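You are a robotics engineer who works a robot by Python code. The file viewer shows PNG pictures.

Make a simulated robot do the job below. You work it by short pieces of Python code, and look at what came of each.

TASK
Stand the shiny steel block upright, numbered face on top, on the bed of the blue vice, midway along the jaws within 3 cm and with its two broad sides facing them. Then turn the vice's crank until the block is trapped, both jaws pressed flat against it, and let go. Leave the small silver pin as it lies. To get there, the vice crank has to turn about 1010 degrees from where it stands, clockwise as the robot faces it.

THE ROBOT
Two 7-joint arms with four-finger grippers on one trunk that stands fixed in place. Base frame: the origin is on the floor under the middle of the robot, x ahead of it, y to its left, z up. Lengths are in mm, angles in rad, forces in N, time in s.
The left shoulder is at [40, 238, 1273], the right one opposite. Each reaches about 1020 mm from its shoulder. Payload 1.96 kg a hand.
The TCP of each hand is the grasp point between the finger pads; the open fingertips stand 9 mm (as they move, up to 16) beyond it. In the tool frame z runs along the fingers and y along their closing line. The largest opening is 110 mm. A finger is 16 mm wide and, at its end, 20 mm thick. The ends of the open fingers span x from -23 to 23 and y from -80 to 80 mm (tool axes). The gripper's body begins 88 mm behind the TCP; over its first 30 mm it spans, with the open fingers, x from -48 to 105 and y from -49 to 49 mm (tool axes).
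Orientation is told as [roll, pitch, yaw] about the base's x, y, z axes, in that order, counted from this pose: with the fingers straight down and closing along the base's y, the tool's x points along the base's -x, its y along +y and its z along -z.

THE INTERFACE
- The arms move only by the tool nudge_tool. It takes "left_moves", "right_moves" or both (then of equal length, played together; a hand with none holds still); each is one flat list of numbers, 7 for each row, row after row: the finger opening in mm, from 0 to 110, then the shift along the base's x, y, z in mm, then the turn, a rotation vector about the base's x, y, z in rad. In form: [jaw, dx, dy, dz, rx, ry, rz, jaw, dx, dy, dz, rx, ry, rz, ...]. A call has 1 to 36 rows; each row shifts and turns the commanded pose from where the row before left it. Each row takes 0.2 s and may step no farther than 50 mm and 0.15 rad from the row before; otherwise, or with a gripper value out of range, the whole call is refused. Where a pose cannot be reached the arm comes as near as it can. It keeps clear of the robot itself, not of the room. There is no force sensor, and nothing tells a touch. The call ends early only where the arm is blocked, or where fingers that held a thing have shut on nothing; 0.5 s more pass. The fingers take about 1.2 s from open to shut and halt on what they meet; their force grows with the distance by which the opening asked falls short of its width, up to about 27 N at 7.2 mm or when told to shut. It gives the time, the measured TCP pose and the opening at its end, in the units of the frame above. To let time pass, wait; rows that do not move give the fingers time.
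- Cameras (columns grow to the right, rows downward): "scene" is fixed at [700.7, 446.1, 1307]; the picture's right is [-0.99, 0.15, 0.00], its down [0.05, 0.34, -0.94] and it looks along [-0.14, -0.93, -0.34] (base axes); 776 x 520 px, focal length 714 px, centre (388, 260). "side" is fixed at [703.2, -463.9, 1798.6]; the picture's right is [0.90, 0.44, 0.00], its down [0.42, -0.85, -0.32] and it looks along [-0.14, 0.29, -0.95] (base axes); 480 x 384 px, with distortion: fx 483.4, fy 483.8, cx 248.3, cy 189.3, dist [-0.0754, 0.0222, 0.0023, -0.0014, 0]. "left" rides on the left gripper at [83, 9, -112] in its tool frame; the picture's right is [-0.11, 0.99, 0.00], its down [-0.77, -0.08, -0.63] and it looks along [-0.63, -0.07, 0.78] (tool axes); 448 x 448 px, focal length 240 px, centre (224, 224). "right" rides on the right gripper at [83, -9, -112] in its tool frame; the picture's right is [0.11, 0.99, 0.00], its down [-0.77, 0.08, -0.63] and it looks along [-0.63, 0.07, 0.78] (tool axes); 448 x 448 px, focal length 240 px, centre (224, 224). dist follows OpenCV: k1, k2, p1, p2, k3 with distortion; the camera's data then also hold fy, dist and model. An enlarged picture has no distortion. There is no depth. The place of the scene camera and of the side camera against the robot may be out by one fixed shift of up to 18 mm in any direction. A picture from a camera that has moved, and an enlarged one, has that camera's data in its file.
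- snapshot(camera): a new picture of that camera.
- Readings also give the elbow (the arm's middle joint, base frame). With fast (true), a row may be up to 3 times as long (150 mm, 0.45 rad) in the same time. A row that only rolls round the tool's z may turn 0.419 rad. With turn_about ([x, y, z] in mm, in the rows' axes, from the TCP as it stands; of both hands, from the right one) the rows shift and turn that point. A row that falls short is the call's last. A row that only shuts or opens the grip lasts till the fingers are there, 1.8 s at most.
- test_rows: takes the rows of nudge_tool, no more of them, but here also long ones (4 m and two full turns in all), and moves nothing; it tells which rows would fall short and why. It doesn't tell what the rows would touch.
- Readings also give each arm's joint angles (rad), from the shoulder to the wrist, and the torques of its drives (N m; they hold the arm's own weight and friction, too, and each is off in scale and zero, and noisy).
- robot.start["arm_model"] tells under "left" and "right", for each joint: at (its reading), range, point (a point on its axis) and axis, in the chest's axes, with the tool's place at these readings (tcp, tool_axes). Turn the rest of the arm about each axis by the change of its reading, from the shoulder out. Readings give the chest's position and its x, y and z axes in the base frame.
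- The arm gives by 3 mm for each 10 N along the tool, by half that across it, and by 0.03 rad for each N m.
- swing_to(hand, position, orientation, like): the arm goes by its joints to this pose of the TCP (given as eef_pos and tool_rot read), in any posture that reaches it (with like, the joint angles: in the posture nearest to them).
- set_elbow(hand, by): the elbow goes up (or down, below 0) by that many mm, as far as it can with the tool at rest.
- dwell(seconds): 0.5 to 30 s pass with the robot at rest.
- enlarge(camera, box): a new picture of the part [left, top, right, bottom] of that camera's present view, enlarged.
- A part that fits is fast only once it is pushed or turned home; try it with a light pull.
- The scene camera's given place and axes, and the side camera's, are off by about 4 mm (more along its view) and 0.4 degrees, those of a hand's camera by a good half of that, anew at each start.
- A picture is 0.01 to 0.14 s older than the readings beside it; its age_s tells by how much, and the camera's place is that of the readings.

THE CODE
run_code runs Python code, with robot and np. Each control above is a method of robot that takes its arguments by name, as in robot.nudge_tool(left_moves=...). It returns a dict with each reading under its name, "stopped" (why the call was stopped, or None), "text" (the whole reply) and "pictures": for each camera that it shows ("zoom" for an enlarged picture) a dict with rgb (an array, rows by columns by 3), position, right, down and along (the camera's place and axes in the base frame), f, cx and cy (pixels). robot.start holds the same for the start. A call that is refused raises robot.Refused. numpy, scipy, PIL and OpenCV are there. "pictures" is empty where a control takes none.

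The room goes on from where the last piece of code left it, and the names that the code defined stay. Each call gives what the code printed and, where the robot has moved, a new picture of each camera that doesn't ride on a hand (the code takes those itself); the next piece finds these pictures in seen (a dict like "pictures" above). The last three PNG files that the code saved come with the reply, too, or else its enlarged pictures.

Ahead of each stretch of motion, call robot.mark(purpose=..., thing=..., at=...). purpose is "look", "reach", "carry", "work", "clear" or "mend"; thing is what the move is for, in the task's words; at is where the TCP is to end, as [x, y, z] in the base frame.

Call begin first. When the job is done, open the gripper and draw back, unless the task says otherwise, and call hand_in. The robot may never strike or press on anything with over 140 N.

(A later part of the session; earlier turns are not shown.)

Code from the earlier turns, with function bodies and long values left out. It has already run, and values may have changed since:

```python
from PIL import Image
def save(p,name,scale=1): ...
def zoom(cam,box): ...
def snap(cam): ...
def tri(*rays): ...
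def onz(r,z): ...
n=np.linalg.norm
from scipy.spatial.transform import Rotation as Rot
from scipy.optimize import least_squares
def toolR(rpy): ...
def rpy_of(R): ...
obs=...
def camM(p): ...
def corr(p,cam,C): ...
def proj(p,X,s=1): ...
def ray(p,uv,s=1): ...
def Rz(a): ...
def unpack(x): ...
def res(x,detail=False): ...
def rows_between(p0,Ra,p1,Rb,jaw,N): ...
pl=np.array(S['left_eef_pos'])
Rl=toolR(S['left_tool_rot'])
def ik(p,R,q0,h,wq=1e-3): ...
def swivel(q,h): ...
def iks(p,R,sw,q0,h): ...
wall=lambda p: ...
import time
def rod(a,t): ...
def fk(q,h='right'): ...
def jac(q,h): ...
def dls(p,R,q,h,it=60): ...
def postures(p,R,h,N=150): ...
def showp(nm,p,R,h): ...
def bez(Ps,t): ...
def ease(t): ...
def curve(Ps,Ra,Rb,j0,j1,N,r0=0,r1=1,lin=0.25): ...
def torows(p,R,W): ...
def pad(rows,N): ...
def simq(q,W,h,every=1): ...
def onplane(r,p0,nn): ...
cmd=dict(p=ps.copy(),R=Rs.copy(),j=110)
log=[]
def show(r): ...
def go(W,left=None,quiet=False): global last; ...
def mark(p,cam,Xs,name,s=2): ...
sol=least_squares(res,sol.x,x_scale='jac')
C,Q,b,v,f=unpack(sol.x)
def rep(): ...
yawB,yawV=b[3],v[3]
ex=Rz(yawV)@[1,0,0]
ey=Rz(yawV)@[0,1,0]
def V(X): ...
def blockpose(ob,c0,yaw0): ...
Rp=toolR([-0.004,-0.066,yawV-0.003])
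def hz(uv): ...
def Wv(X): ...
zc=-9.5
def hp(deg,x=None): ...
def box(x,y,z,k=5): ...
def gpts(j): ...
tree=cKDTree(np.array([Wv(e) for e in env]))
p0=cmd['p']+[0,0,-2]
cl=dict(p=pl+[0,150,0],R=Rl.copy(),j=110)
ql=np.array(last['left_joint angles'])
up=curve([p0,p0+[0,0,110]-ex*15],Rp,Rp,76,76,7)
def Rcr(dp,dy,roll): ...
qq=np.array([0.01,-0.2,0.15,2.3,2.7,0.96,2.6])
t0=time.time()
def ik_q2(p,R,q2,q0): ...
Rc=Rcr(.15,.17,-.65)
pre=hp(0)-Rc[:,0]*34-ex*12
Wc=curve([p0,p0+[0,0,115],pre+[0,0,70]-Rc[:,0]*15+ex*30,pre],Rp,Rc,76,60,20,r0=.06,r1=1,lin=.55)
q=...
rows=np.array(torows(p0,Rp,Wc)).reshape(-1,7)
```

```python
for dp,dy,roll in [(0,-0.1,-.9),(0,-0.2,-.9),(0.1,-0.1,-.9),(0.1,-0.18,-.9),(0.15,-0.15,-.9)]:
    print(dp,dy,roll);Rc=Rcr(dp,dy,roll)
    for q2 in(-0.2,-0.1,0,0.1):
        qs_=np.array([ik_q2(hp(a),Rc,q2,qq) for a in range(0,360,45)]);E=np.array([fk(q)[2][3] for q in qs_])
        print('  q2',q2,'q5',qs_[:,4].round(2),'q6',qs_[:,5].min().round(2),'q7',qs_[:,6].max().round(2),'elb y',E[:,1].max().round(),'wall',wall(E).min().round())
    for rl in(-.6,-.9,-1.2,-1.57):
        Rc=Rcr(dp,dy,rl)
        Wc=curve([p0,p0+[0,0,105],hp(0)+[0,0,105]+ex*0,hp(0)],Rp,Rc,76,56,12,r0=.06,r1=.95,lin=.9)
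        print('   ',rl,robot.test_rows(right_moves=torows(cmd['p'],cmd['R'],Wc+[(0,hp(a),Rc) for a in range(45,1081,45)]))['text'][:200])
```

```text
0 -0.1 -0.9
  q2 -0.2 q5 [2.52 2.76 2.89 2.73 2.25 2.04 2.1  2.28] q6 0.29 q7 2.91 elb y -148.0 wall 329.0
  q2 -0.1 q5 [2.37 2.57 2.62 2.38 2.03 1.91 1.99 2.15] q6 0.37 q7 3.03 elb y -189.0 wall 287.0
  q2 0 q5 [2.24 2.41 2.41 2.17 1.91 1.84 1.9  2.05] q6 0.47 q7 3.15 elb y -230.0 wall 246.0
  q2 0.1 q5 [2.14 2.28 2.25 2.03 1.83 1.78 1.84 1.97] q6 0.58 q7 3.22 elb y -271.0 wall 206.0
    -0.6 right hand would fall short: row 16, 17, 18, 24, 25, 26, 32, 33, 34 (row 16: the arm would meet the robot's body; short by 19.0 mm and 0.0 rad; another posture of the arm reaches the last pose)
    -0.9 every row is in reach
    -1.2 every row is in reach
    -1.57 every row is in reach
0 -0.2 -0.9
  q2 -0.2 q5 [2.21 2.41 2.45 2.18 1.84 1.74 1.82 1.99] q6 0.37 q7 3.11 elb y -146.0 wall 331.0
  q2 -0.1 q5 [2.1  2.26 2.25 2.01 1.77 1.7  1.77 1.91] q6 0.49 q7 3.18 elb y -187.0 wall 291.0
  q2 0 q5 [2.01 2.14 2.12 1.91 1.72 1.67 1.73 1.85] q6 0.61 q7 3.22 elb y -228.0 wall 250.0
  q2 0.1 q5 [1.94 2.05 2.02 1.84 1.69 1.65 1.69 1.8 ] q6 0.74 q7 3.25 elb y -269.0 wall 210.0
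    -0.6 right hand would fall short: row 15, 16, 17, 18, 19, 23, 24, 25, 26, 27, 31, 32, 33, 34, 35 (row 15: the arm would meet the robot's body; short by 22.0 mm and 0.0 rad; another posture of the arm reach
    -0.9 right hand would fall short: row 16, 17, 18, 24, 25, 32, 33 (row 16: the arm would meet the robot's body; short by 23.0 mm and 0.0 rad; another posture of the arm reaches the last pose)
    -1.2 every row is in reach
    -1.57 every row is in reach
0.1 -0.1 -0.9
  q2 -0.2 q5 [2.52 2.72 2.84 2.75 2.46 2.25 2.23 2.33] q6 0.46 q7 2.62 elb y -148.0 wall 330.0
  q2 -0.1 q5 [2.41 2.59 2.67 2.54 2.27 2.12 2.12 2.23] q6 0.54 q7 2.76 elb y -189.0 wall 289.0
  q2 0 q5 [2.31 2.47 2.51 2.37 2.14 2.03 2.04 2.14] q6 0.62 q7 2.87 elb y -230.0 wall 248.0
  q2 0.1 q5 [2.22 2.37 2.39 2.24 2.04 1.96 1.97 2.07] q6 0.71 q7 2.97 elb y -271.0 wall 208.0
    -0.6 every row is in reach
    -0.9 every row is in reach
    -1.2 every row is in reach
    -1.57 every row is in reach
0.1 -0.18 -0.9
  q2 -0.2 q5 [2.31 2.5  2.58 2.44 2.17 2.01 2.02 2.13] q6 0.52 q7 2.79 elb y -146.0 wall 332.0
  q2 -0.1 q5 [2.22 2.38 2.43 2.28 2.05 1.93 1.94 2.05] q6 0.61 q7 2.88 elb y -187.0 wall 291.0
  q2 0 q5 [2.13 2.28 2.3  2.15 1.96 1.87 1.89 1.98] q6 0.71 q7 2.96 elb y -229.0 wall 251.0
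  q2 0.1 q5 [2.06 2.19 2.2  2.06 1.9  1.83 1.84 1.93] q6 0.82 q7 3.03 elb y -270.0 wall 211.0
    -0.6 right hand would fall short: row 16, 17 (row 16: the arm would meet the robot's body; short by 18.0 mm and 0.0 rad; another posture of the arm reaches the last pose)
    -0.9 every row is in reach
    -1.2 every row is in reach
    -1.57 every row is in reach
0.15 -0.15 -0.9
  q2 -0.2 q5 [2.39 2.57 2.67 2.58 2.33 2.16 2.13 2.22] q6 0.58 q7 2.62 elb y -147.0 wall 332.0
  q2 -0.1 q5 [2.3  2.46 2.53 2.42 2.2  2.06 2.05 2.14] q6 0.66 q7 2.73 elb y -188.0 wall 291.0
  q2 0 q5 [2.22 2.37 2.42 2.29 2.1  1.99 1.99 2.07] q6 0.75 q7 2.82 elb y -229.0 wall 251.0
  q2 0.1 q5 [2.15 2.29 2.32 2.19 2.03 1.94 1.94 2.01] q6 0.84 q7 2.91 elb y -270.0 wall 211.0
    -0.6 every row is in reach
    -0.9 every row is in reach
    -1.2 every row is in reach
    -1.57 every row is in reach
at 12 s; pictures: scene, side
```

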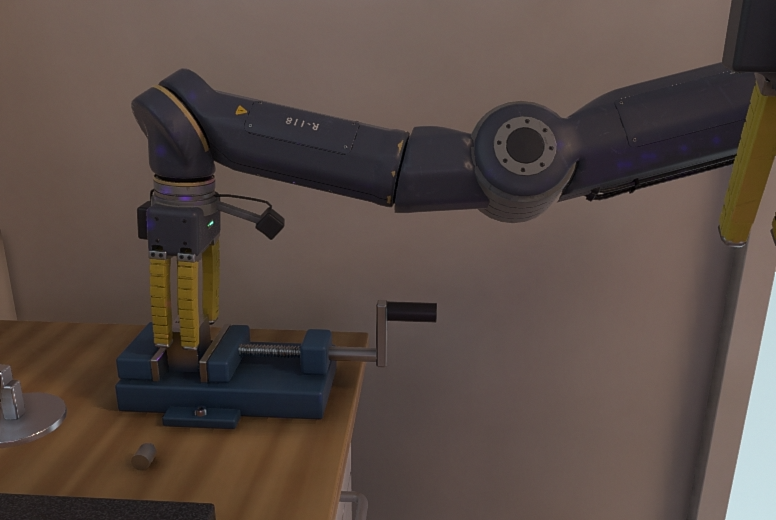

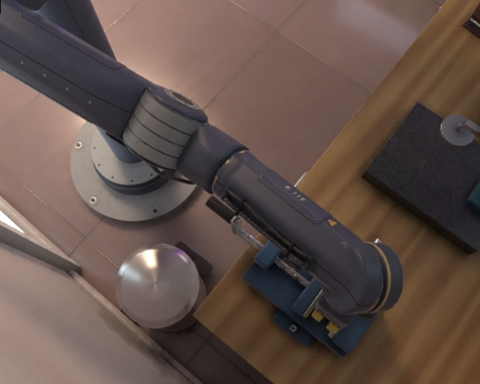

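```python
Rc=Rcr(.11,-.13,-1.2);print('tool axes in vice frame',(Rz(-yawV)@Rc).T)
pre=Wv([-322,22,56])
Wc=curve([p0,p0+[0,0,110],Wv([-250,30,130]),Wv([-335,55,100]),pre],Rp,Rc,76,56,21,r0=.06,r1=1,lin=.55)
q=np.array(last['right_joint angles'])
for j,p,R in Wc+curve([pre,hp(0)],Rc,Rc,56,56,3):
    q,ok=dls(p,R,q,'right');J=fk(q)[2]
    print(V(p).round(),q.round(2),ok,J[3].round(),'grip',tree.query(p+gpts(j)@R.T)[0].min().round(),'arm',tree.query(np.linspace(J[3],J[5],20))[0].min().round())
rows=np.array(torows(p0,Rp,Wc)).reshape(-1,7);print(n(rows[:,1:4],axis=1).max(),n(rows[:,4:],axis=1).max())
print(robot.test_rows(right_moves=torows(cmd['p'],cmd['R'],Wc+[(0,hp(a),Rc) for a in range(0,361,30)]))['text'])
```

```text
tool axes in vice frame [[-0.16  -0.919 -0.36 ]
 [-0.054  0.373 -0.926]
 [ 0.986 -0.129 -0.11 ]]
[-23.   1.  35.] [ 1.25 -0.03  0.57  0.63  1.85  2.12  2.33] True [ 469. -243. 1159.] grip 13.0 arm 171.0
[-27.   2.  48.] [ 1.24 -0.04  0.55  0.68  1.82  2.19  2.28] True [ 468. -238. 1156.] grip 14.0 arm 171.0
[-33.   2.  60.] [ 1.19 -0.08  0.51  0.84  1.76  2.26  2.17] True [ 462. -220. 1136.] grip 21.0 arm 159.0
[-44.   4.  73.] [ 1.14 -0.11  0.47  0.99  1.7   2.32  2.06] True [ 453. -202. 1114.] grip 32.0 arm 150.0
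[-58.   6.  83.] [ 1.08 -0.15  0.43  1.15  1.65  2.36  1.95] True [ 442. -184. 1092.] grip 44.0 arm 145.0
[-75.   8.  92.] [ 1.02 -0.19  0.4   1.3   1.6   2.37  1.86] True [ 428. -166. 1070.] grip 54.0 arm 146.0
[-93.  11.  99.] [ 0.96 -0.23  0.36  1.44  1.58  2.35  1.79] True [ 412. -148. 1049.] grip 57.0 arm 149.0
[-113.   14.  105.] [ 0.89 -0.26  0.32  1.58  1.57  2.31  1.73] True [ 393. -133. 1026.] grip 59.0 arm 156.0
[-134.   17.  109.] [ 0.81 -0.29  0.27  1.71  1.59  2.27  1.7 ] True [ 372. -120. 1003.] grip 59.0 arm 163.0
[-156.   20.  111.] [ 0.73 -0.3   0.21  1.83  1.62  2.21  1.67] True [ 348. -112.  980.] grip 58.0 arm 172.0
[-178.   23.  113.] [ 0.65 -0.31  0.15  1.94  1.67  2.14  1.67] True [ 322. -109.  956.] grip 54.0 arm 182.0
[-199.   26.  113.] [ 0.56 -0.3   0.08  2.04  1.72  2.07  1.68] True [ 295. -111.  933.] grip 39.0 arm 192.0
[-221.   29.  111.] [ 0.48 -0.28  0.01  2.13  1.77  2.    1.7 ] True [ 265. -118.  910.] grip 28.0 arm 203.0
[-241.   32.  109.] [ 0.39 -0.24 -0.06  2.2   1.82  1.92  1.74] True [ 234. -129.  889.] grip 25.0 arm 215.0
[-261.   34.  106.] [ 0.31 -0.2  -0.13  2.27  1.87  1.83  1.79] True [ 202. -145.  871.] grip 23.0 arm 225.0
[-279.   36.  101.] [ 0.23 -0.15 -0.19  2.32  1.91  1.74  1.85] True [ 171. -165.  855.] grip 21.0 arm 235.0
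[-296.   37.   94.] [ 0.15 -0.1  -0.25  2.35  1.94  1.64  1.92] True [ 139. -188.  844.] grip 19.0 arm 241.0
[-310.   36.   86.] [ 0.09 -0.04 -0.29  2.37  1.96  1.54  2.01] True [ 110. -212.  836.] grip 17.0 arm 248.0
[-320.   33.   76.] [ 0.03  0.02 -0.32  2.37  1.98  1.44  2.1 ] True [  83. -239.  831.] grip 15.0 arm 251.0
[-323.   28.   65.] [-0.02  0.09 -0.33  2.36  2.    1.34  2.19] True [  64. -266.  831.] grip 14.0 arm 250.0
[-322.   22.   56.] [-0.04  0.14 -0.34  2.34  2.01  1.26  2.27] True [  52. -289.  832.] grip 16.0 arm 246.0
[-311.   16.   53.] [-0.03  0.16 -0.33  2.32  2.03  1.25  2.29] True [  59. -298.  834.] grip 15.0 arm 234.0
[-292.    6.   49.] [-0.    0.19 -0.3   2.28  2.07  1.24  2.32] True [  70. -313.  837.] grip 14.0 arm 214.0
[-281.   -0.   46.] [ 0.01  0.21 -0.29  2.25  2.09  1.22  2.34] True [  77. -322.  839.] grip 14.0 arm 202.0
22.05723421121745 0.1071425957075715
every row is in reach
at 12 s; pictures: scene, side
```

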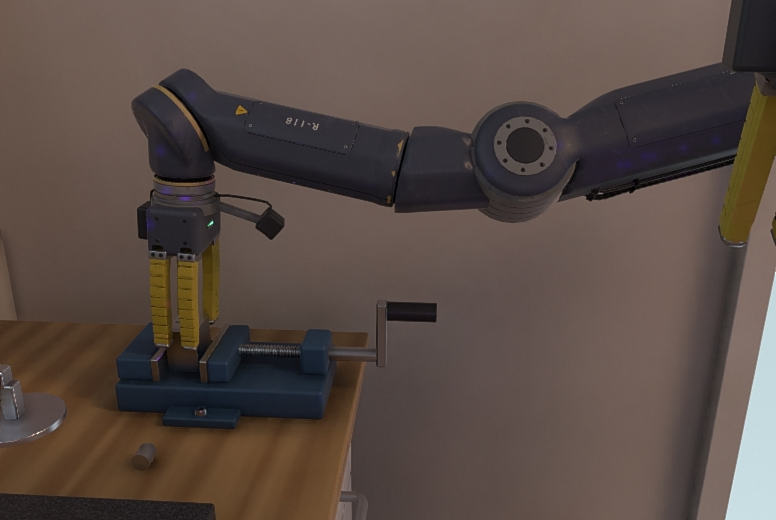

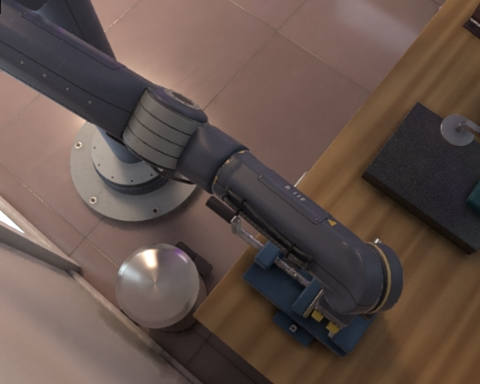

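```python
robot.mark(purpose='carry',thing='shiny steel block',at=p0.tolist())
go([(0,p0,Rp)])
robot.mark(purpose='clear',thing='shiny steel block',at=p0.tolist())
go([(76,p0,Rp)])
ZR6=zoom('right',[110,100,340,330]);save(ZR6,'a.png',2)
Zs6=zoom('scene',[120,280,280,400]);save(Zs6,'b.png')
```

```text
stopped None t 12.1
  eef_pos [816.8, -333.1, 966.7]
  tool_rot [-0.002, -0.067, -0.218]
  gripper_width 46.6
  joint angles [1.246, -0.026, 0.579, 0.604, 1.873, 2.082, 2.354]
  joint torques [38.34, 2.97, -1.62, 12.56, -0.02, -0.19, -0.07]
  elbow [468.8, -243.6, 1158.2]
  cmd [ 815.601 -332.816  964.727] [-0.004 -0.066 -0.221] elbow-wall 344
stopped None t 13.1
  eef_pos [815.8, -333.9, 964.2]
  tool_rot [-0.005, -0.07, -0.219]
  gripper_width 76.8
  joint angles [1.244, -0.026, 0.581, 0.602, 1.874, 2.075, 2.358]
  joint torques [36.65, 2.68, -1.96, 11.7, 0.07, 0.1, -0.01]
  elbow [467.3, -244.9, 1158.9]
  cmd [ 815.601 -332.816  964.727] [-0.004 -0.066 -0.221] elbow-wall 342
at 13 s; pictures: scene, side, a.png, b.png
```

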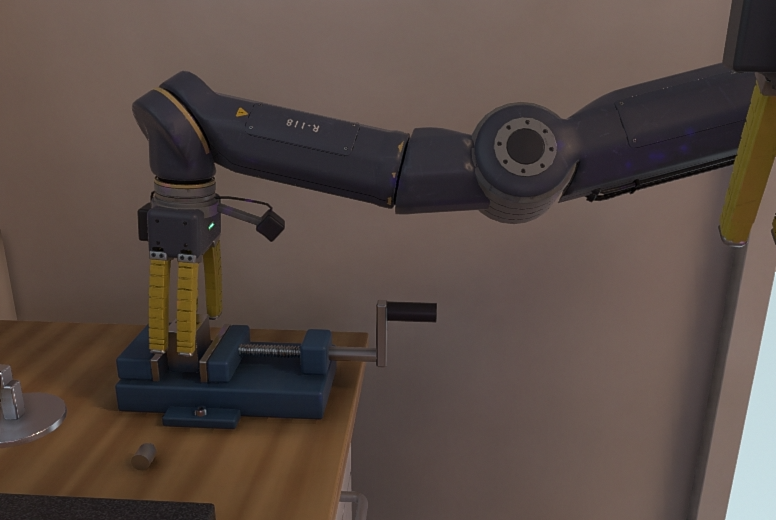

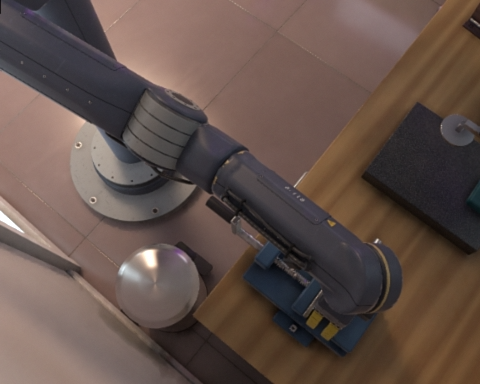

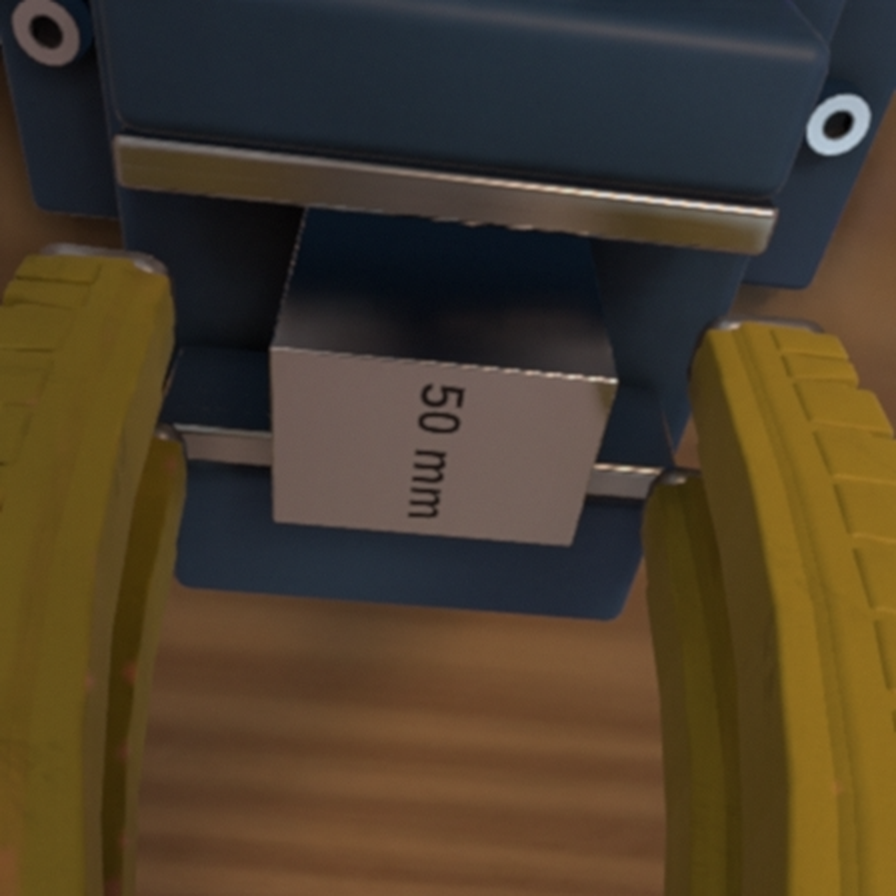

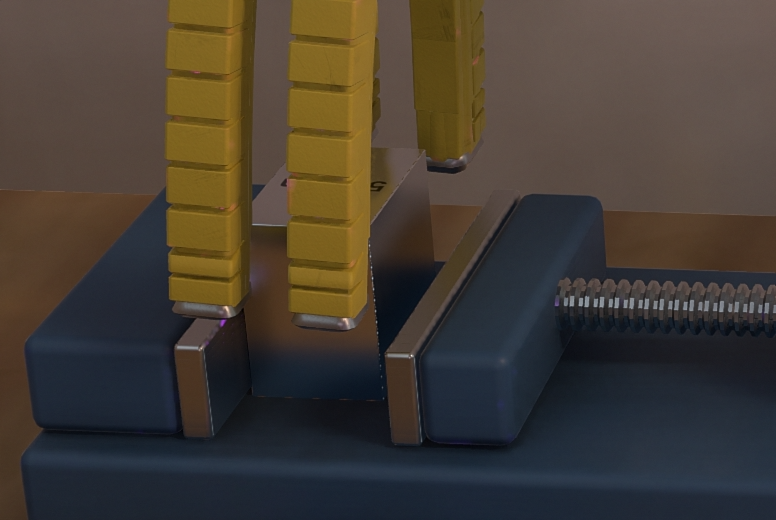

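```python
Wc=curve([p0,p0+[0,0,110],Wv([-250,30,140]),Wv([-340,58,105]),pre],Rp,Rc,76,56,21,r0=.06,r1=1,lin=.55)
robot.mark(purpose='reach',thing="vice's crank",at=pre.tolist())
go(Wc[:15])
if not last['stopped'] and wall(last['right_elbow'])>300:
    go(Wc[15:])
R7=snap('right');save(R7,'a.png',2)
```

```text
stopped None t 16.8
  eef_pos [586.2, -247.0, 1048.8]
  tool_rot [-1.058, -0.496, 0.793]
  gripper_width 61.7
  joint angles [0.328, -0.089, -0.227, 2.278, 1.824, 1.97, 1.827]
  joint torques [17.82, -1.58, 1.84, 9.47, -0.41, -0.99, 0.01]
  elbow [211.1, -191.7, 865.0]
  cmd [ 586.375 -246.881 1050.384] [-1.051 -0.496  0.79 ] elbow-wall 339
stopped None t 18.8
  eef_pos [527.7, -246.9, 997.0]
  tool_rot [-1.456, -0.369, 1.181]
  gripper_width 56.5
  joint angles [0.019, 0.281, -0.468, 2.339, 1.916, 1.431, 2.361]
  joint torques [9.75, 4.68, 3.86, 12.02, -0.96, -1.09, 0.05]
  elbow [79.0, -346.6, 842.8]
  cmd [ 527.661 -247.426  996.227] [-1.453 -0.368  1.18 ] elbow-wall 159
at 19 s; pictures: scene, side, a.png
```

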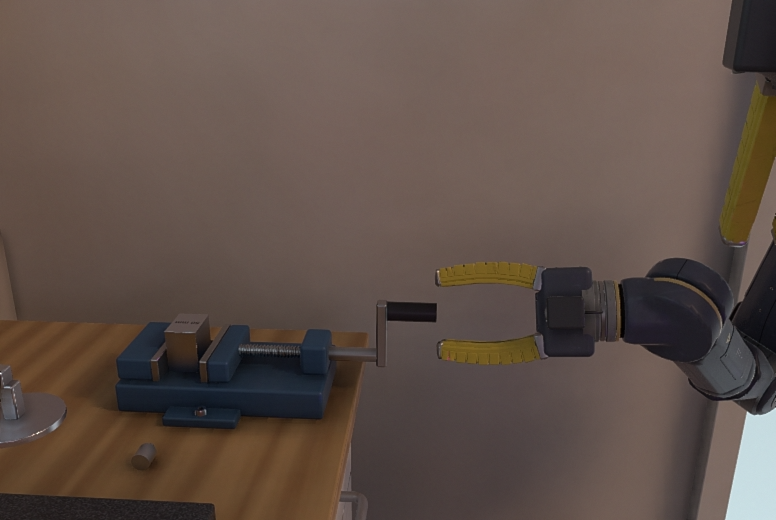

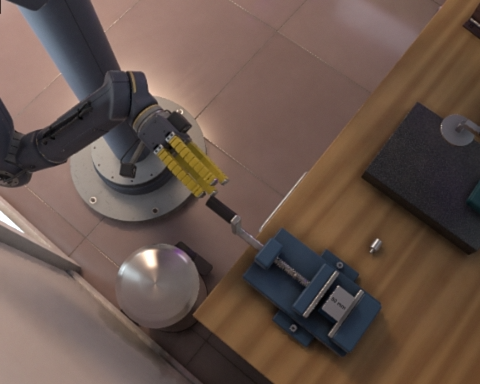

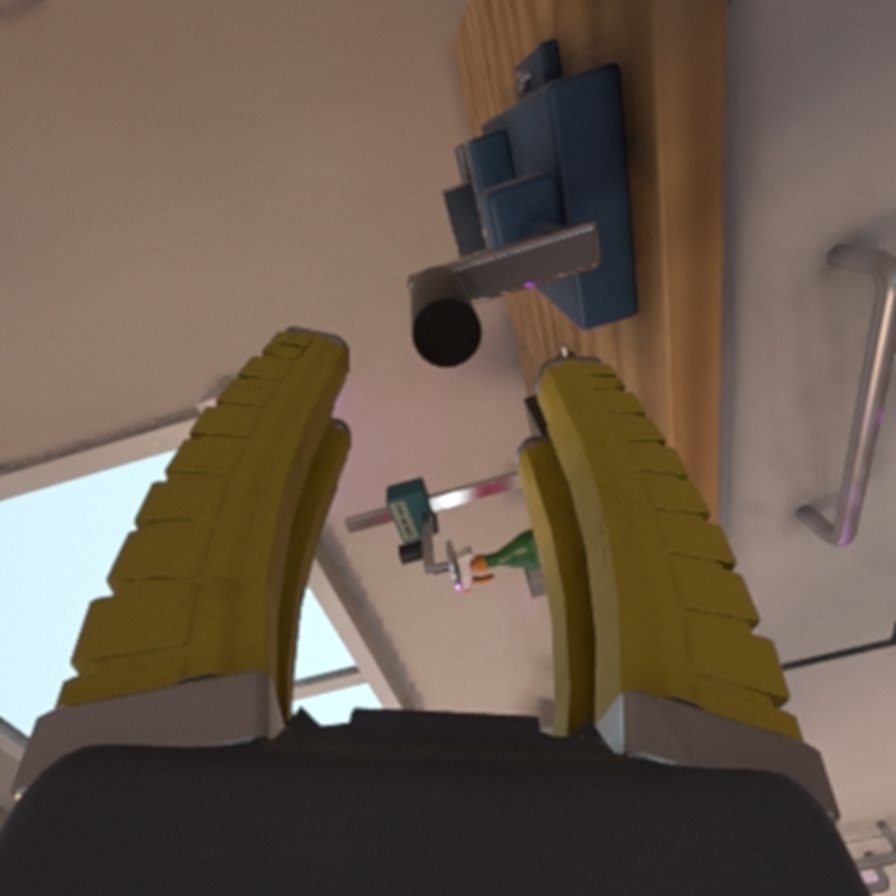

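```python
ZR7=zoom('right',[180,90,320,230]);mark(ZR7,'right',{'end':hp(0,-304),'root':hp(0,-248.6),'hub':Wv([-248,0,zc])},'a.png')
Zt7=zoom('side',[0,110,150,290]);save(Zt7,'b.png',2)
Zs7=zoom('scene',[600,300,776,520]);save(Zs7,'c.png')
def simw(q,W,w,p_,R_,sub=4):
    q=np.array(q,float);out=[];Wi=np.diag(w)
    for j,p,R in W:
        rv=Rot.from_matrix(R@R_.T).as_rotvec()
        for k in range(1,sub+1):
            pk=p_+(p-p_)*k/sub;Rk=Rot.from_rotvec(rv*k/sub).as_matrix()@R_
            for _ in range(2):
                a,B,Jm=jac(q,'right');Jm[:3]/=300;e=np.r_[(pk-a)/300,Rot.from_matrix(Rk@B.T).as_rotvec()]
                q=q+Wi@Jm.T@np.linalg.solve(Jm@Wi@Jm.T+1e-5*np.eye(6),e)
        p_,R_=p,R;out.append(q)
    return np.array(out)
qa=np.array(log[-3][1]['right_joint angles']);qb=np.array(log[-2][1]['right_joint angles']);qc=np.array(last['right_joint angles'])
for w in([1]*7,[1,1,1,1,.7,.7,.7],[1,1,1,1,2,2,2]):
    print(w,simw(qa,Wc[:15],w,p0,Rp)[-1]-qb,simw(qb,Wc[15:],w,Wc[14][1],Wc[14][2])[-1]-qc)
circ=[(0,hp(a),Rc) for a in range(0,1021,30)]
for q0 in(qc,ik_q2(pre,Rc,0.0,qc)):
    o=simw(q0,circ,[1]*7,pre,Rc);print('wall',np.array([wall(fk(q)[2][3]) for q in o]).round());print(o.min(0),o.max(0))
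for q2 in(.2,.1,0,-.1):print(q2,fk(ik_q2(pre,Rc,q2,qc))[2][3],fk(ik_q2(hp(0),Rc,q2,qc))[2][3],fk(ik_q2(hp(90),Rc,q2,qc))[2][3])
```

```text
right end [306. 487.]
right root [268. 357.]
right hub [698. 224.]
[1, 1, 1, 1, 1, 1, 1] [-0.018 -0.127  0.097  0.001  0.031 -0.13  -0.062] [-0.006 -0.007  0.008  0.     0.006 -0.009 -0.005]
[1, 1, 1, 1, 0.7, 0.7, 0.7] [ 0.001 -0.019  0.015  0.001 -0.003 -0.007 -0.017] [ 0.017  0.035 -0.035  0.    -0.02   0.045  0.018]
[1, 1, 1, 1, 2, 2, 2] [-0.029 -0.342  0.261  0.001  0.107 -0.365 -0.16 ] [-0.044 -0.089  0.084  0.     0.057 -0.109 -0.053]
wall [131. 100.  78.  72.  82. 104. 130. 157. 177. 189. 187. 171. 143. 112.  91.  85.  95. 117. 144. 170. 190. 201. 200. 183. 156. 126. 104.  99. 110. 132. 158.
 184. 205. 215. 213.]
[-0.093  0.139 -0.478  2.001  1.85   1.011  2.4  ] [ 0.069  0.474 -0.295  2.256  2.107  1.38   2.836]
wall [236. 207. 187. 185. 200. 226. 256. 282. 299. 305. 299. 281. 254. 224. 205. 202. 218. 245. 277. 303. 319. 324. 317. 299. 271. 241. 222. 220. 235. 263. 295.
 322. 339. 343. 335.]
[-0.147 -0.196 -0.185  2.001  2.039  0.588  2.133] [-0.022  0.165 -0.001  2.256  2.352  1.085  2.569]
0.2 [  61.329 -313.75   836.262] [  75.345 -317.066  837.76 ] [  20.996 -322.298  837.718]
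0.1 [  45.947 -272.471  830.638] [  65.122 -275.9    831.59 ] [  17.104 -281.263  831.959]
0 [  34.461 -230.776  829.379] [  58.449 -234.319  829.682] [  17.142 -239.814  829.872]
-0.1 [  26.732 -189.082  832.218] [  55.254 -192.739  831.889] [  21.118 -198.367  831.484]
at 19 s; pictures: a.png, b.png, c.png
```

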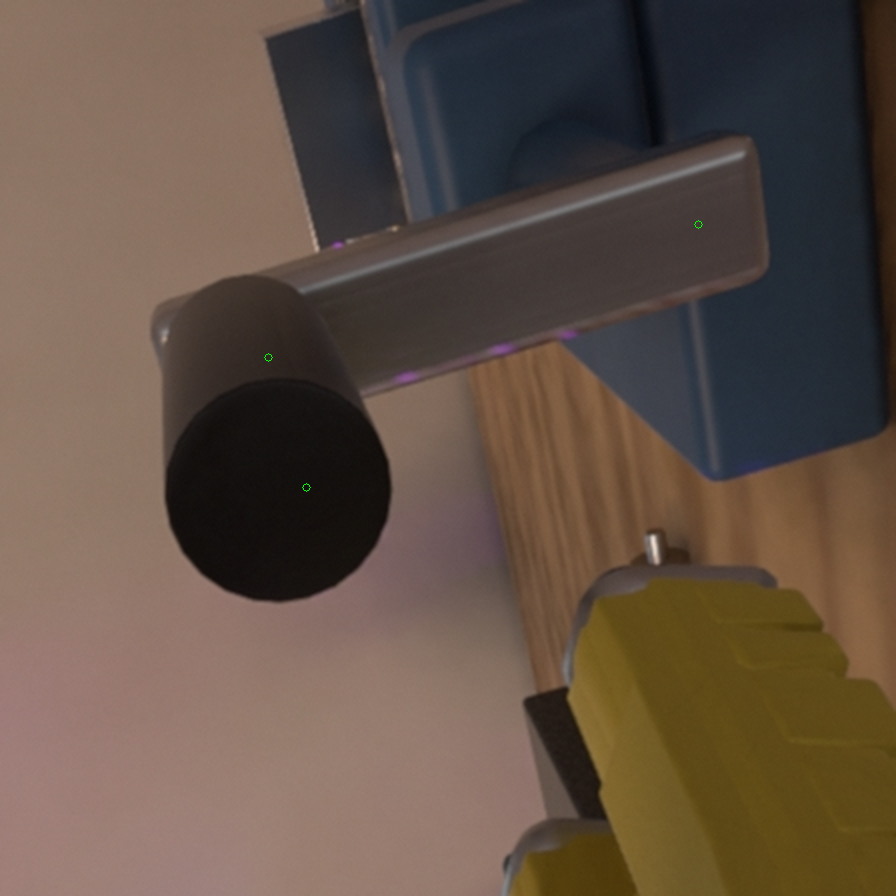

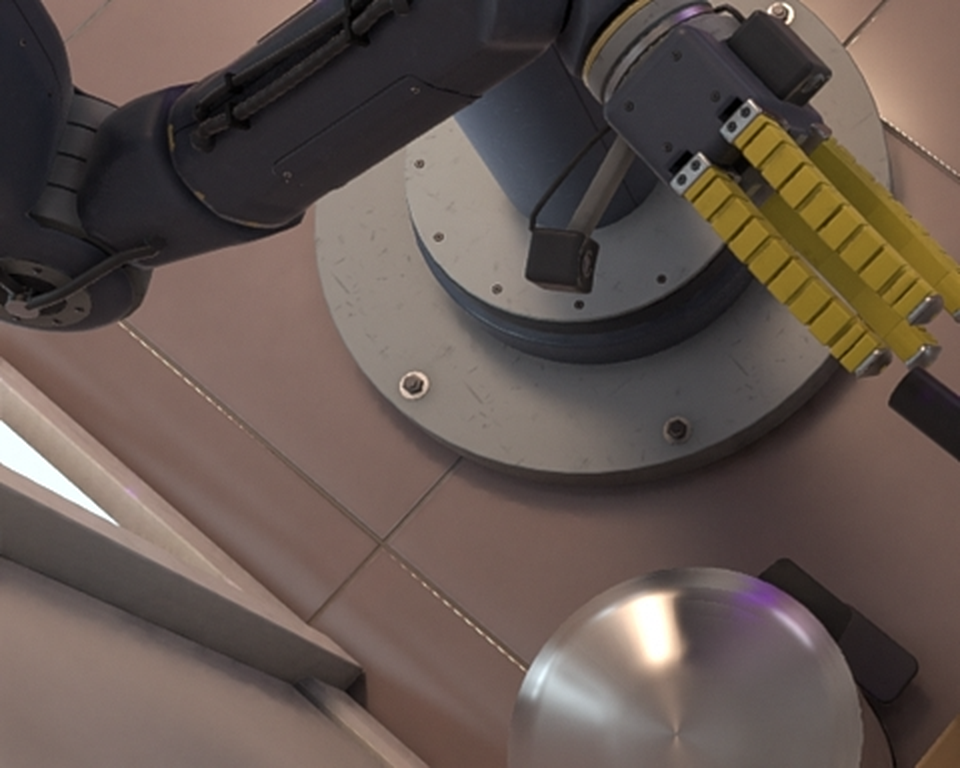

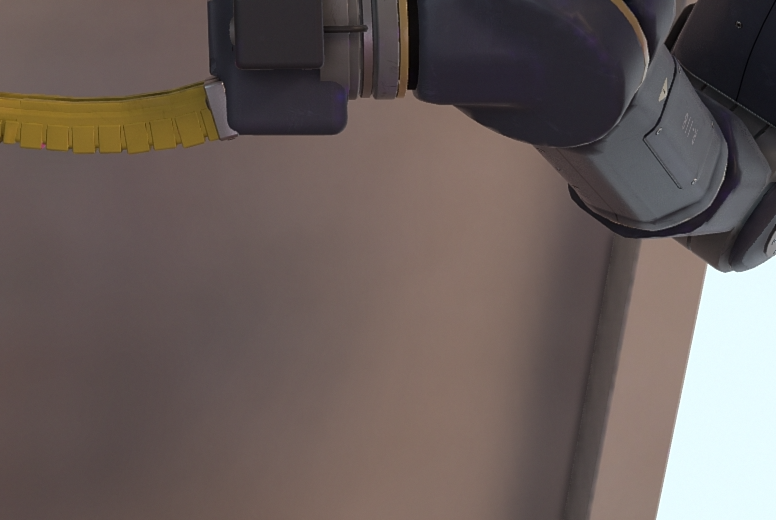

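```python
pc=corr(ZR7,'right',C);print('handle end by hand camera',V(onplane(ray(pc,(278,490),2),hp(0,-304.2),ex)))
C_old={k:a.copy() for k,a in C.items()};v_old=v.copy()
obs.append(('h_end','right',ZR7,(278,490),2,2))
sol=least_squares(res,sol.x.copy(),x_scale='jac');C,Q,b,v,f=unpack(sol.x);rep()
robot.mark(purpose='reach',thing="vice's crank",at=pre.tolist())
last=robot.set_elbow(hand='right',by=-20);print(last['text'])
print(wall(last['right_elbow']))
```

```text
handle end by hand camera [-304.2     -0.593   48.413]
cost 31.752769214866635 2.025486595953344
scene [ 0.407 -0.307  0.215] [ 0.406  0.284 -0.362]
side [ 1.038  0.962 -1.017] [-0.191  0.162  0.209]
left [ 1.187 -0.265 -1.701] [ 0.041 -0.104 -0.039]
right [ 1.449 -0.569 -5.165] [-0.17   0.137 -0.003]
[ 8.711 -5.557  3.357]
block [ 708.464 -204.547  930.356   -0.167   34.682   49.604   49.569] -9.58827522735567 [0.823 0.737 0.975]
vice [ 837.323 -337.76   941.993   -0.218   46.969   99.246    7.078   25.14 ] -12.496722815763368 [1.    0.79  0.986]
[15.091 71.245  7.309]
bolt [ 801.916 -255.095  898.421] [-52.455  73.045 -43.573]
bolt2 [ 770.091 -397.684  898.246] [-52.672 -73.052 -43.747]
h_end [ 540.287 -272.142  988.132] [-304.197   -0.21    46.139]
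h_root [ 594.895 -283.588  988.067] [-248.406    0.431   46.073]
arm_top [ 600.531 -285.072  997.763] [-242.582    0.202   55.769]
shaft_in [ 657.959 -298.312  932.428] [-183.65    -0.298   -9.566]
clock: 19.8
left_eef_pos: [446.0, 129.2, 1181.5]
left_tool_rot: [-0.001, 0.001, -0.396]
left_gripper_width: 109.8
left_joint angles: [1.944, 0.625, -1.635, 2.145, -1.824, 1.864, -2.623]
left_joint torques: [26.61, 1.66, 9.33, -4.36, -0.11, -0.4, 0.06]
left_elbow: [395.4, 468.6, 1411.6]
right_eef_pos: [528.2, -246.8, 996.8]
right_tool_rot: [-1.452, -0.364, 1.182]
right_gripper_width: 56.5
right_joint angles: [-0.065, 0.066, -0.279, 2.337, 2.061, 1.182, 2.218]
right_joint torques: [9.24, 1.85, 1.9, 12.32, -0.71, -1.11, 0.02]
right_elbow: [45.0, -257.0, 831.8]
chest position: [0.5, 1.2, 1272.6]
chest axes: [[1.0, 0.0, 0.0], [0.0, 1.0, -0.0001], [0.0, 0.0001, 1.0]]
238.84642945013562
at 20 s; pictures: scene, side
```

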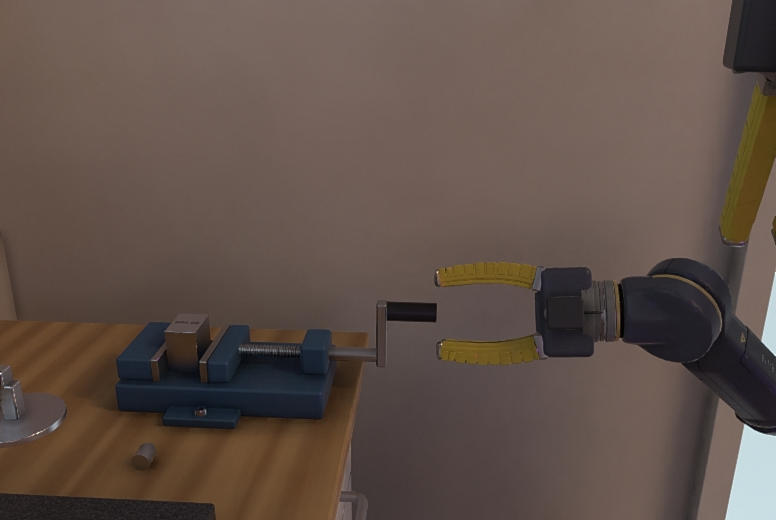

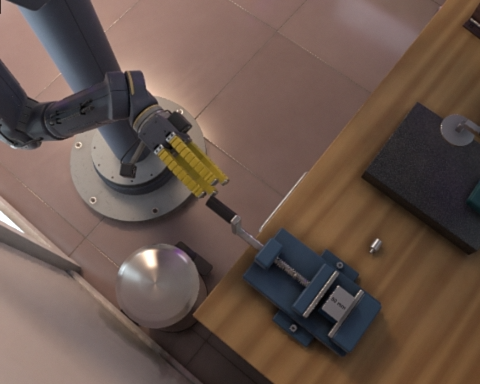

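```python
yawV=v[3];ex=Rz(yawV)@[1,0,0];ey=Rz(yawV)@[0,1,0]
zc=-9.5;rad=55.5
def tcp(a,feed=0): return hp(a,-274+feed)-8*Rc[:,2]
robot.mark(purpose='reach',thing="vice's crank",at=tcp(0).tolist())
go(curve([cmd['p'],tcp(0)-ex*20,tcp(0)],Rc,Rc,56,40,5))
ZR8=zoom('right',[150,120,320,290]);mark(ZR8,'right',{'end':hp(0,-304),'c':hp(0,-274)},'a.png')
Zs8=zoom('scene',[350,265,500,375]);save(Zs8,'b.png')
Zt8=zoom('side',[180,175,270,247]);save(Zt8,'c.png',2)
```

```text
stopped None t 21.2
  eef_pos [564.3, -277.1, 987.7]
  tool_rot [-1.456, -0.364, 1.181]
  gripper_width 41.0
  joint angles [-0.005, 0.134, -0.23, 2.258, 2.14, 1.154, 2.271]
  joint torques [10.99, 3.44, 2.91, 13.26, -0.49, -1.0, -0.08]
  elbow [70.0, -288.8, 834.3]
  cmd [ 562.34  -275.757  988.872] [-1.453 -0.368  1.18 ] elbow-wall 213
right end [398. 593.]
right c [378. 458.]
at 21 s; pictures: scene, side, a.png, b.png, c.png
```

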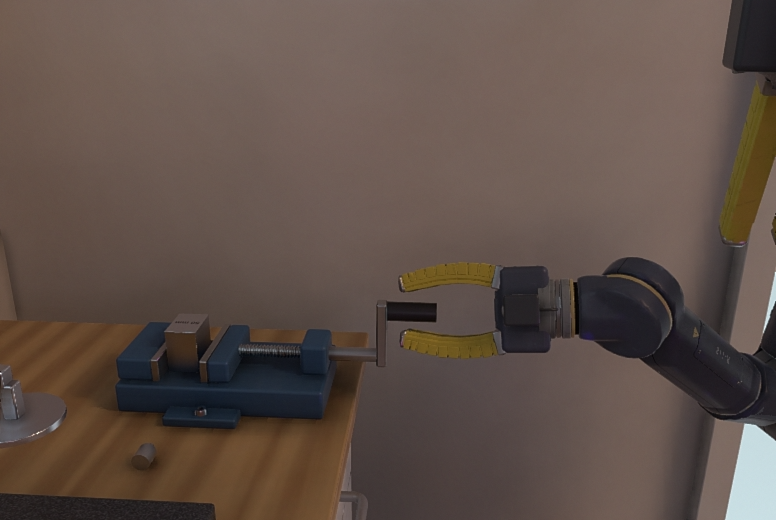

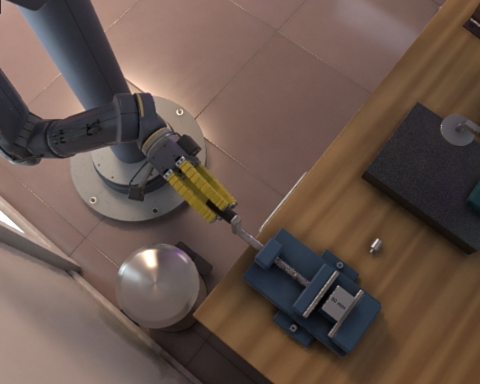

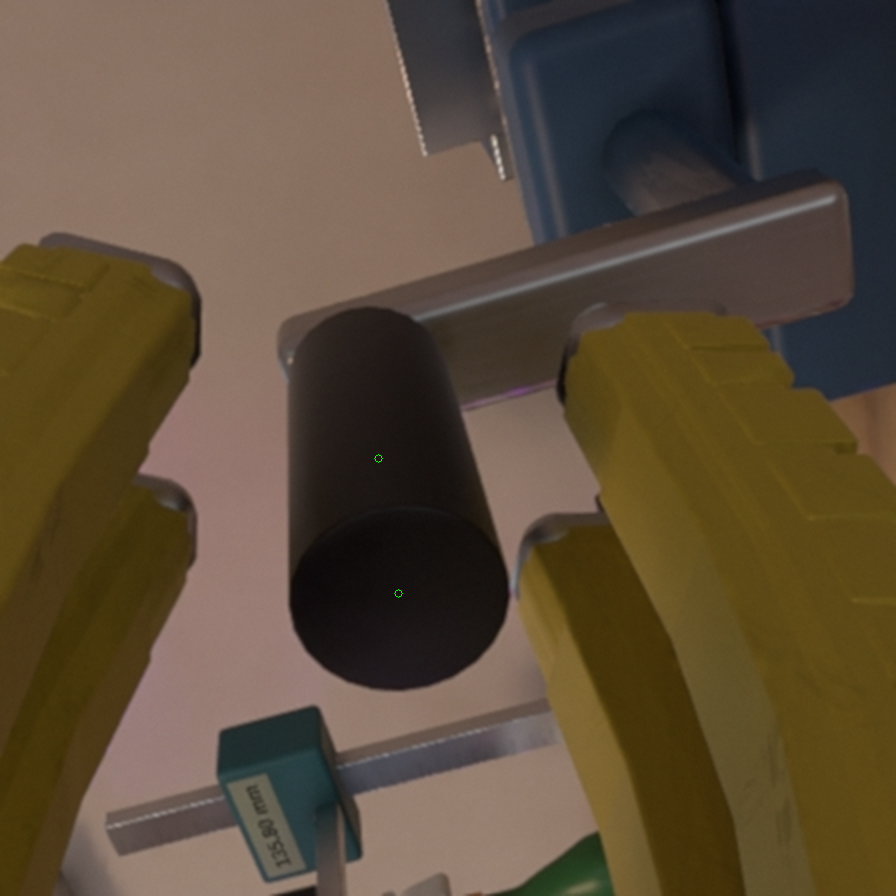

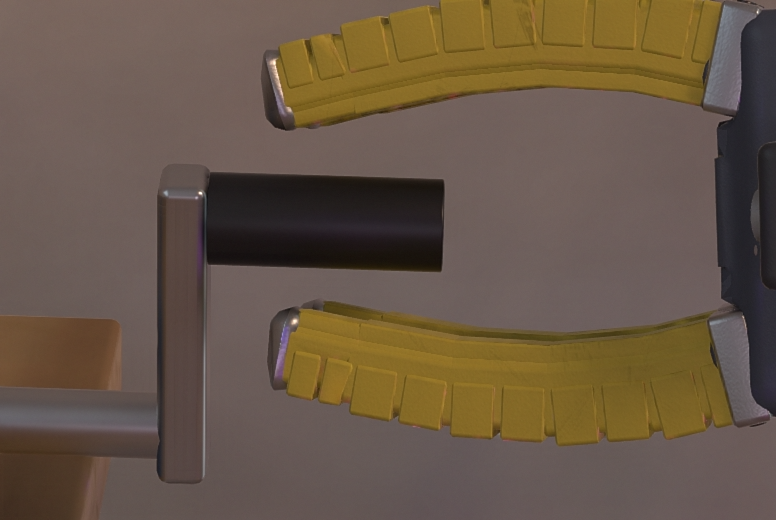

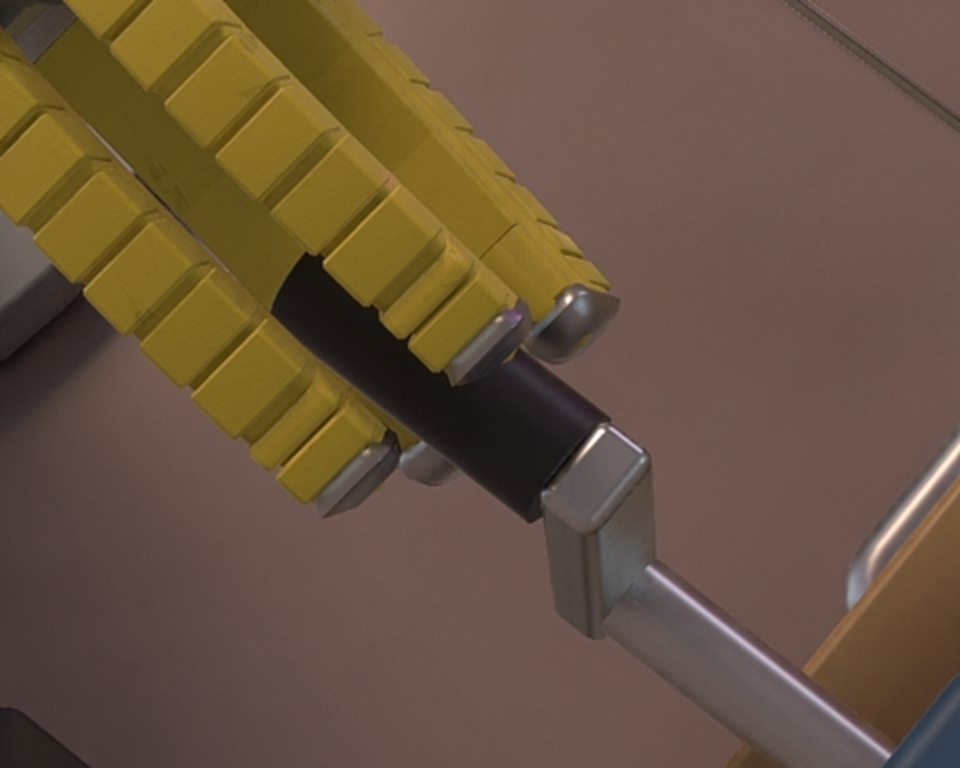

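```python
robot.mark(purpose='reach',thing="vice's crank",at=tcp(0).tolist())
go([(12,cmd['p'],Rc)])
ZR9=zoom('right',[150,120,320,290]);mark(ZR9,'right',{'end':hp(0,-304),'c':hp(0,-274)},'a.png')
Zs9=zoom('scene',[350,265,500,375]);save(Zs9,'b.png')
Zt9=zoom('side',[180,175,270,247]);save(Zt9,'c.png',2)
Zgap0=zoom('side',[300,268,380,332]);Zsg0=zoom('scene',[130,300,260,390])
```

```text
stopped None t 21.9
  eef_pos [564.2, -277.1, 987.7]
  tool_rot [-1.456, -0.364, 1.181]
  gripper_width 14.2
  joint angles [-0.005, 0.134, -0.23, 2.258, 2.14, 1.154, 2.271]
  joint torques [11.01, 2.7, 2.72, 12.5, -0.68, -1.05, -0.07]
  elbow [70.0, -288.8, 834.3]
  cmd [ 562.34  -275.757  988.872] [-1.453 -0.368  1.18 ] elbow-wall 213
right end [398. 593.]
right c [378. 458.]
at 22 s; pictures: scene, side, a.png, b.png, c.png
```

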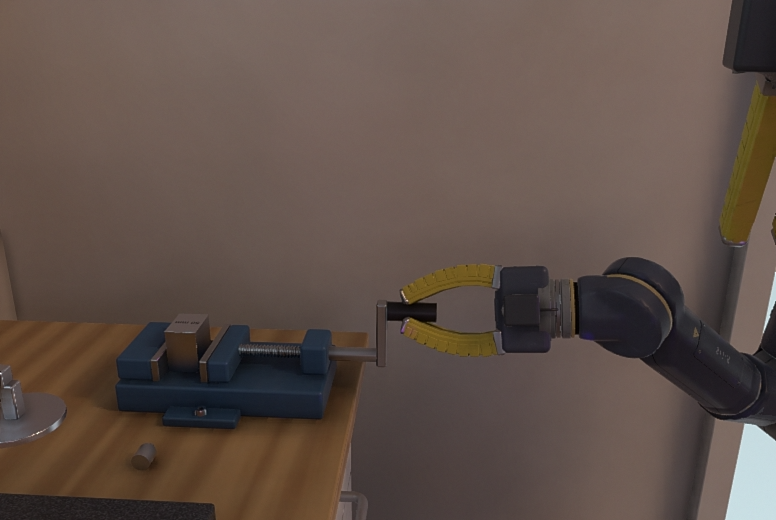

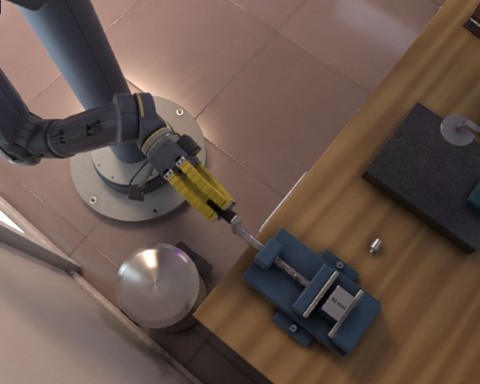

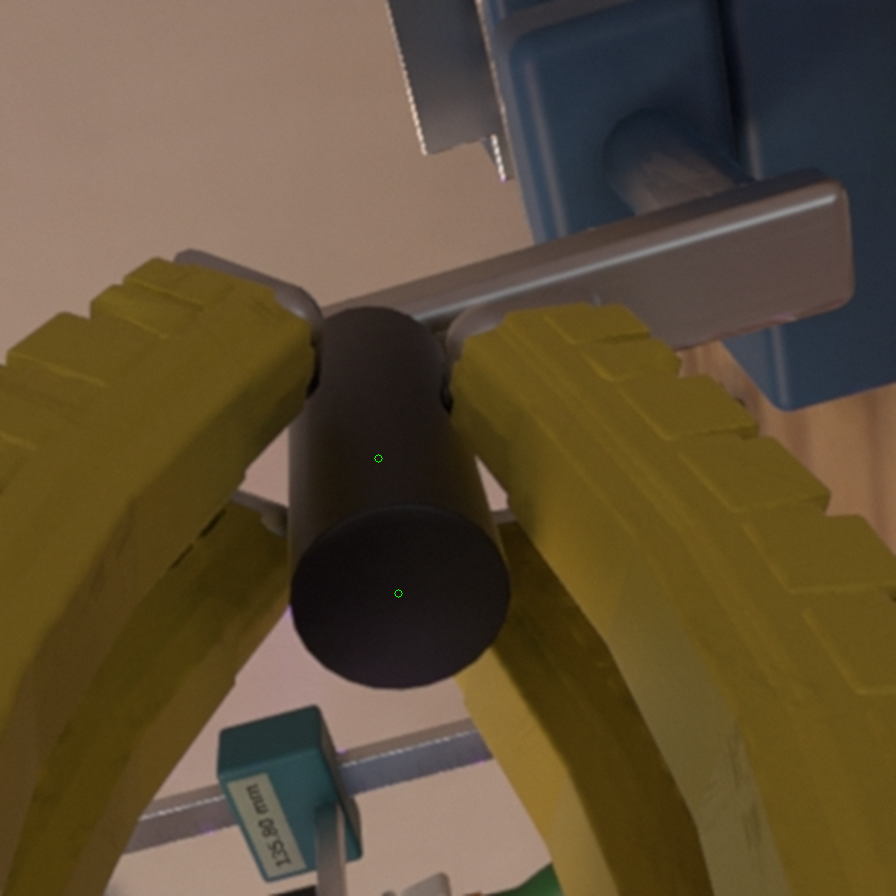

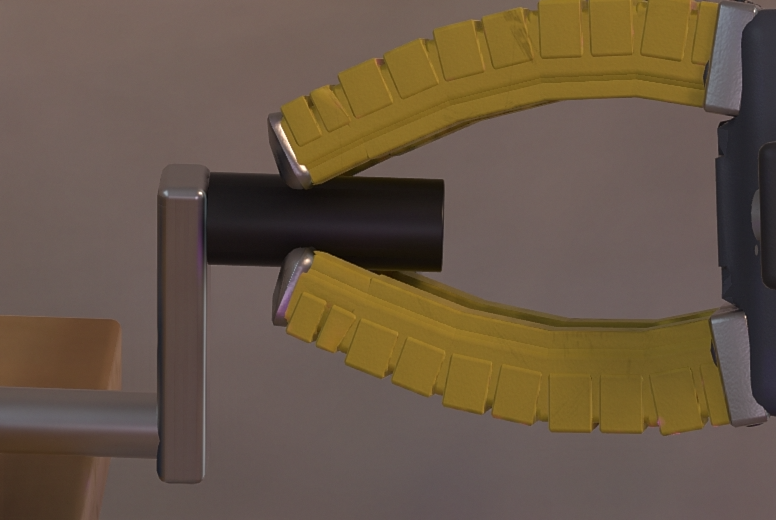

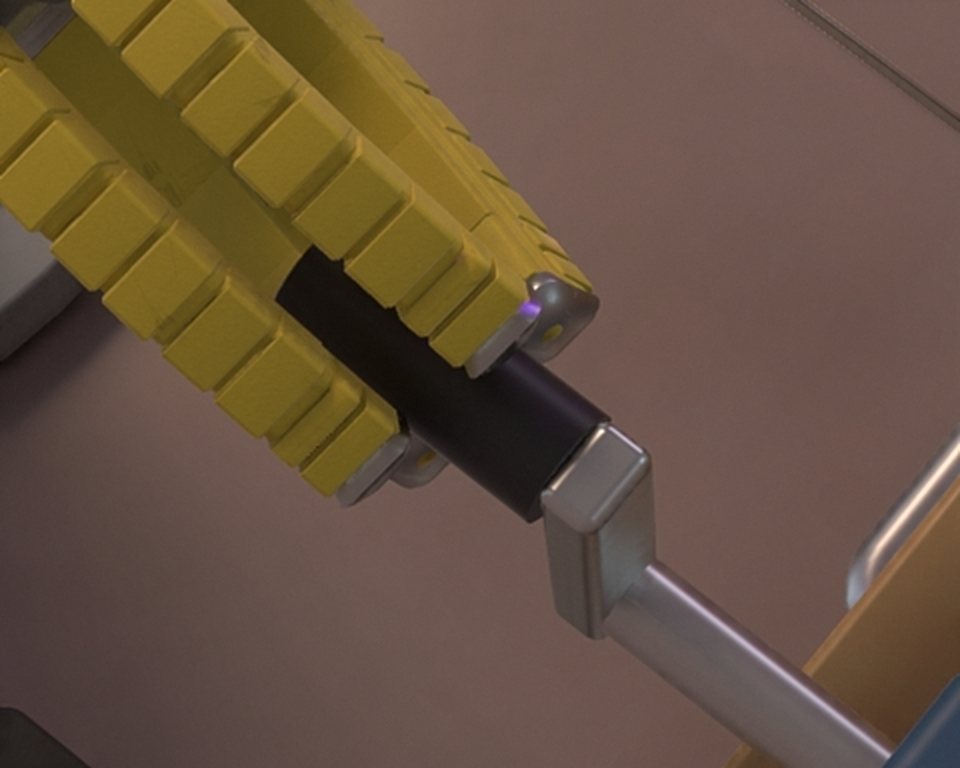

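```python
ang=0
def arc(a0,a1,step=18,feed=lambda a:0,j=12):
    N=max(1,int(np.ceil((a1-a0)/step))+1);w=np.ones(N)
    if N>2:w[0]=w[-1]=.5
    A=a0+(a1-a0)*np.cumsum(w)/w.sum();return [(j,tcp(a,feed(a)),Rc) for a in A]
def state():
    pm=np.array(last['right_eef_pos']);Rm=toolR(last['right_tool_rot']);c=V(pm+8*Rm[:,2])
    a=np.degrees(np.arctan2(-c[1],c[2]-zc));a=ang+(a-ang+180)%360-180
    print('cmd angle',ang,'hand angle',round(a,1),'radius',round(np.hypot(c[1],c[2]-zc),1),'x',round(c[0],1),'open',last['right_gripper_width'],'tilt',(Rm.T@Rot.from_matrix(Rm@Rc.T).as_rotvec()).round(3));return a
state()
robot.mark(purpose='work',thing="vice's crank",at=tcp(180).tolist())
go(arc(0,180,15));ang=180;state()
ZRa=zoom('right',[150,120,320,290]);mark(ZRa,'right',{'end':hp(ang,-304),'c':hp(ang,-274)},'a.png')
Zsa=zoom('scene',[350,320,500,430]);mark(Zsa,'scene',{'end':hp(ang,-304.2),'root':hp(ang,-248.4)},'b.png',1)
Zg=zoom('side',[300,268,380,332]);Image.fromarray(np.hstack([Zgap0['rgb'],Zg['rgb']]).astype(np.uint8)).save('c.png')
```

```text
cmd angle 0 hand angle 1.0 radius 54.4 x -271.9 open 14.2 tilt [ 0.003 -0.001 -0.005]
stopped None t 24.9
  eef_pos [560.9, -276.1, 876.1]
  tool_rot [-1.454, -0.364, 1.179]
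  gripper_width 14.3
  joint angles [-0.126, 0.065, -0.169, 2.009, 2.021, 0.782, 2.641]
  joint torques [10.17, 1.65, 1.13, 14.89, -0.39, -1.03, -0.06]
  elbow [17.9, -261.5, 831.2]
  cmd [ 562.34  -275.757  877.872] [-1.453 -0.368  1.18 ] elbow-wall 229
cmd angle 180 hand angle 179.3 radius 57.3 x -275.3 open 14.3 tilt [ 0.001  0.001 -0.004]
right end [380. 599.]
right c [364. 465.]
scene end [431. 378.]
scene root [205. 369.]
at 25 s; pictures: scene, side, a.png, b.png, c.png
```

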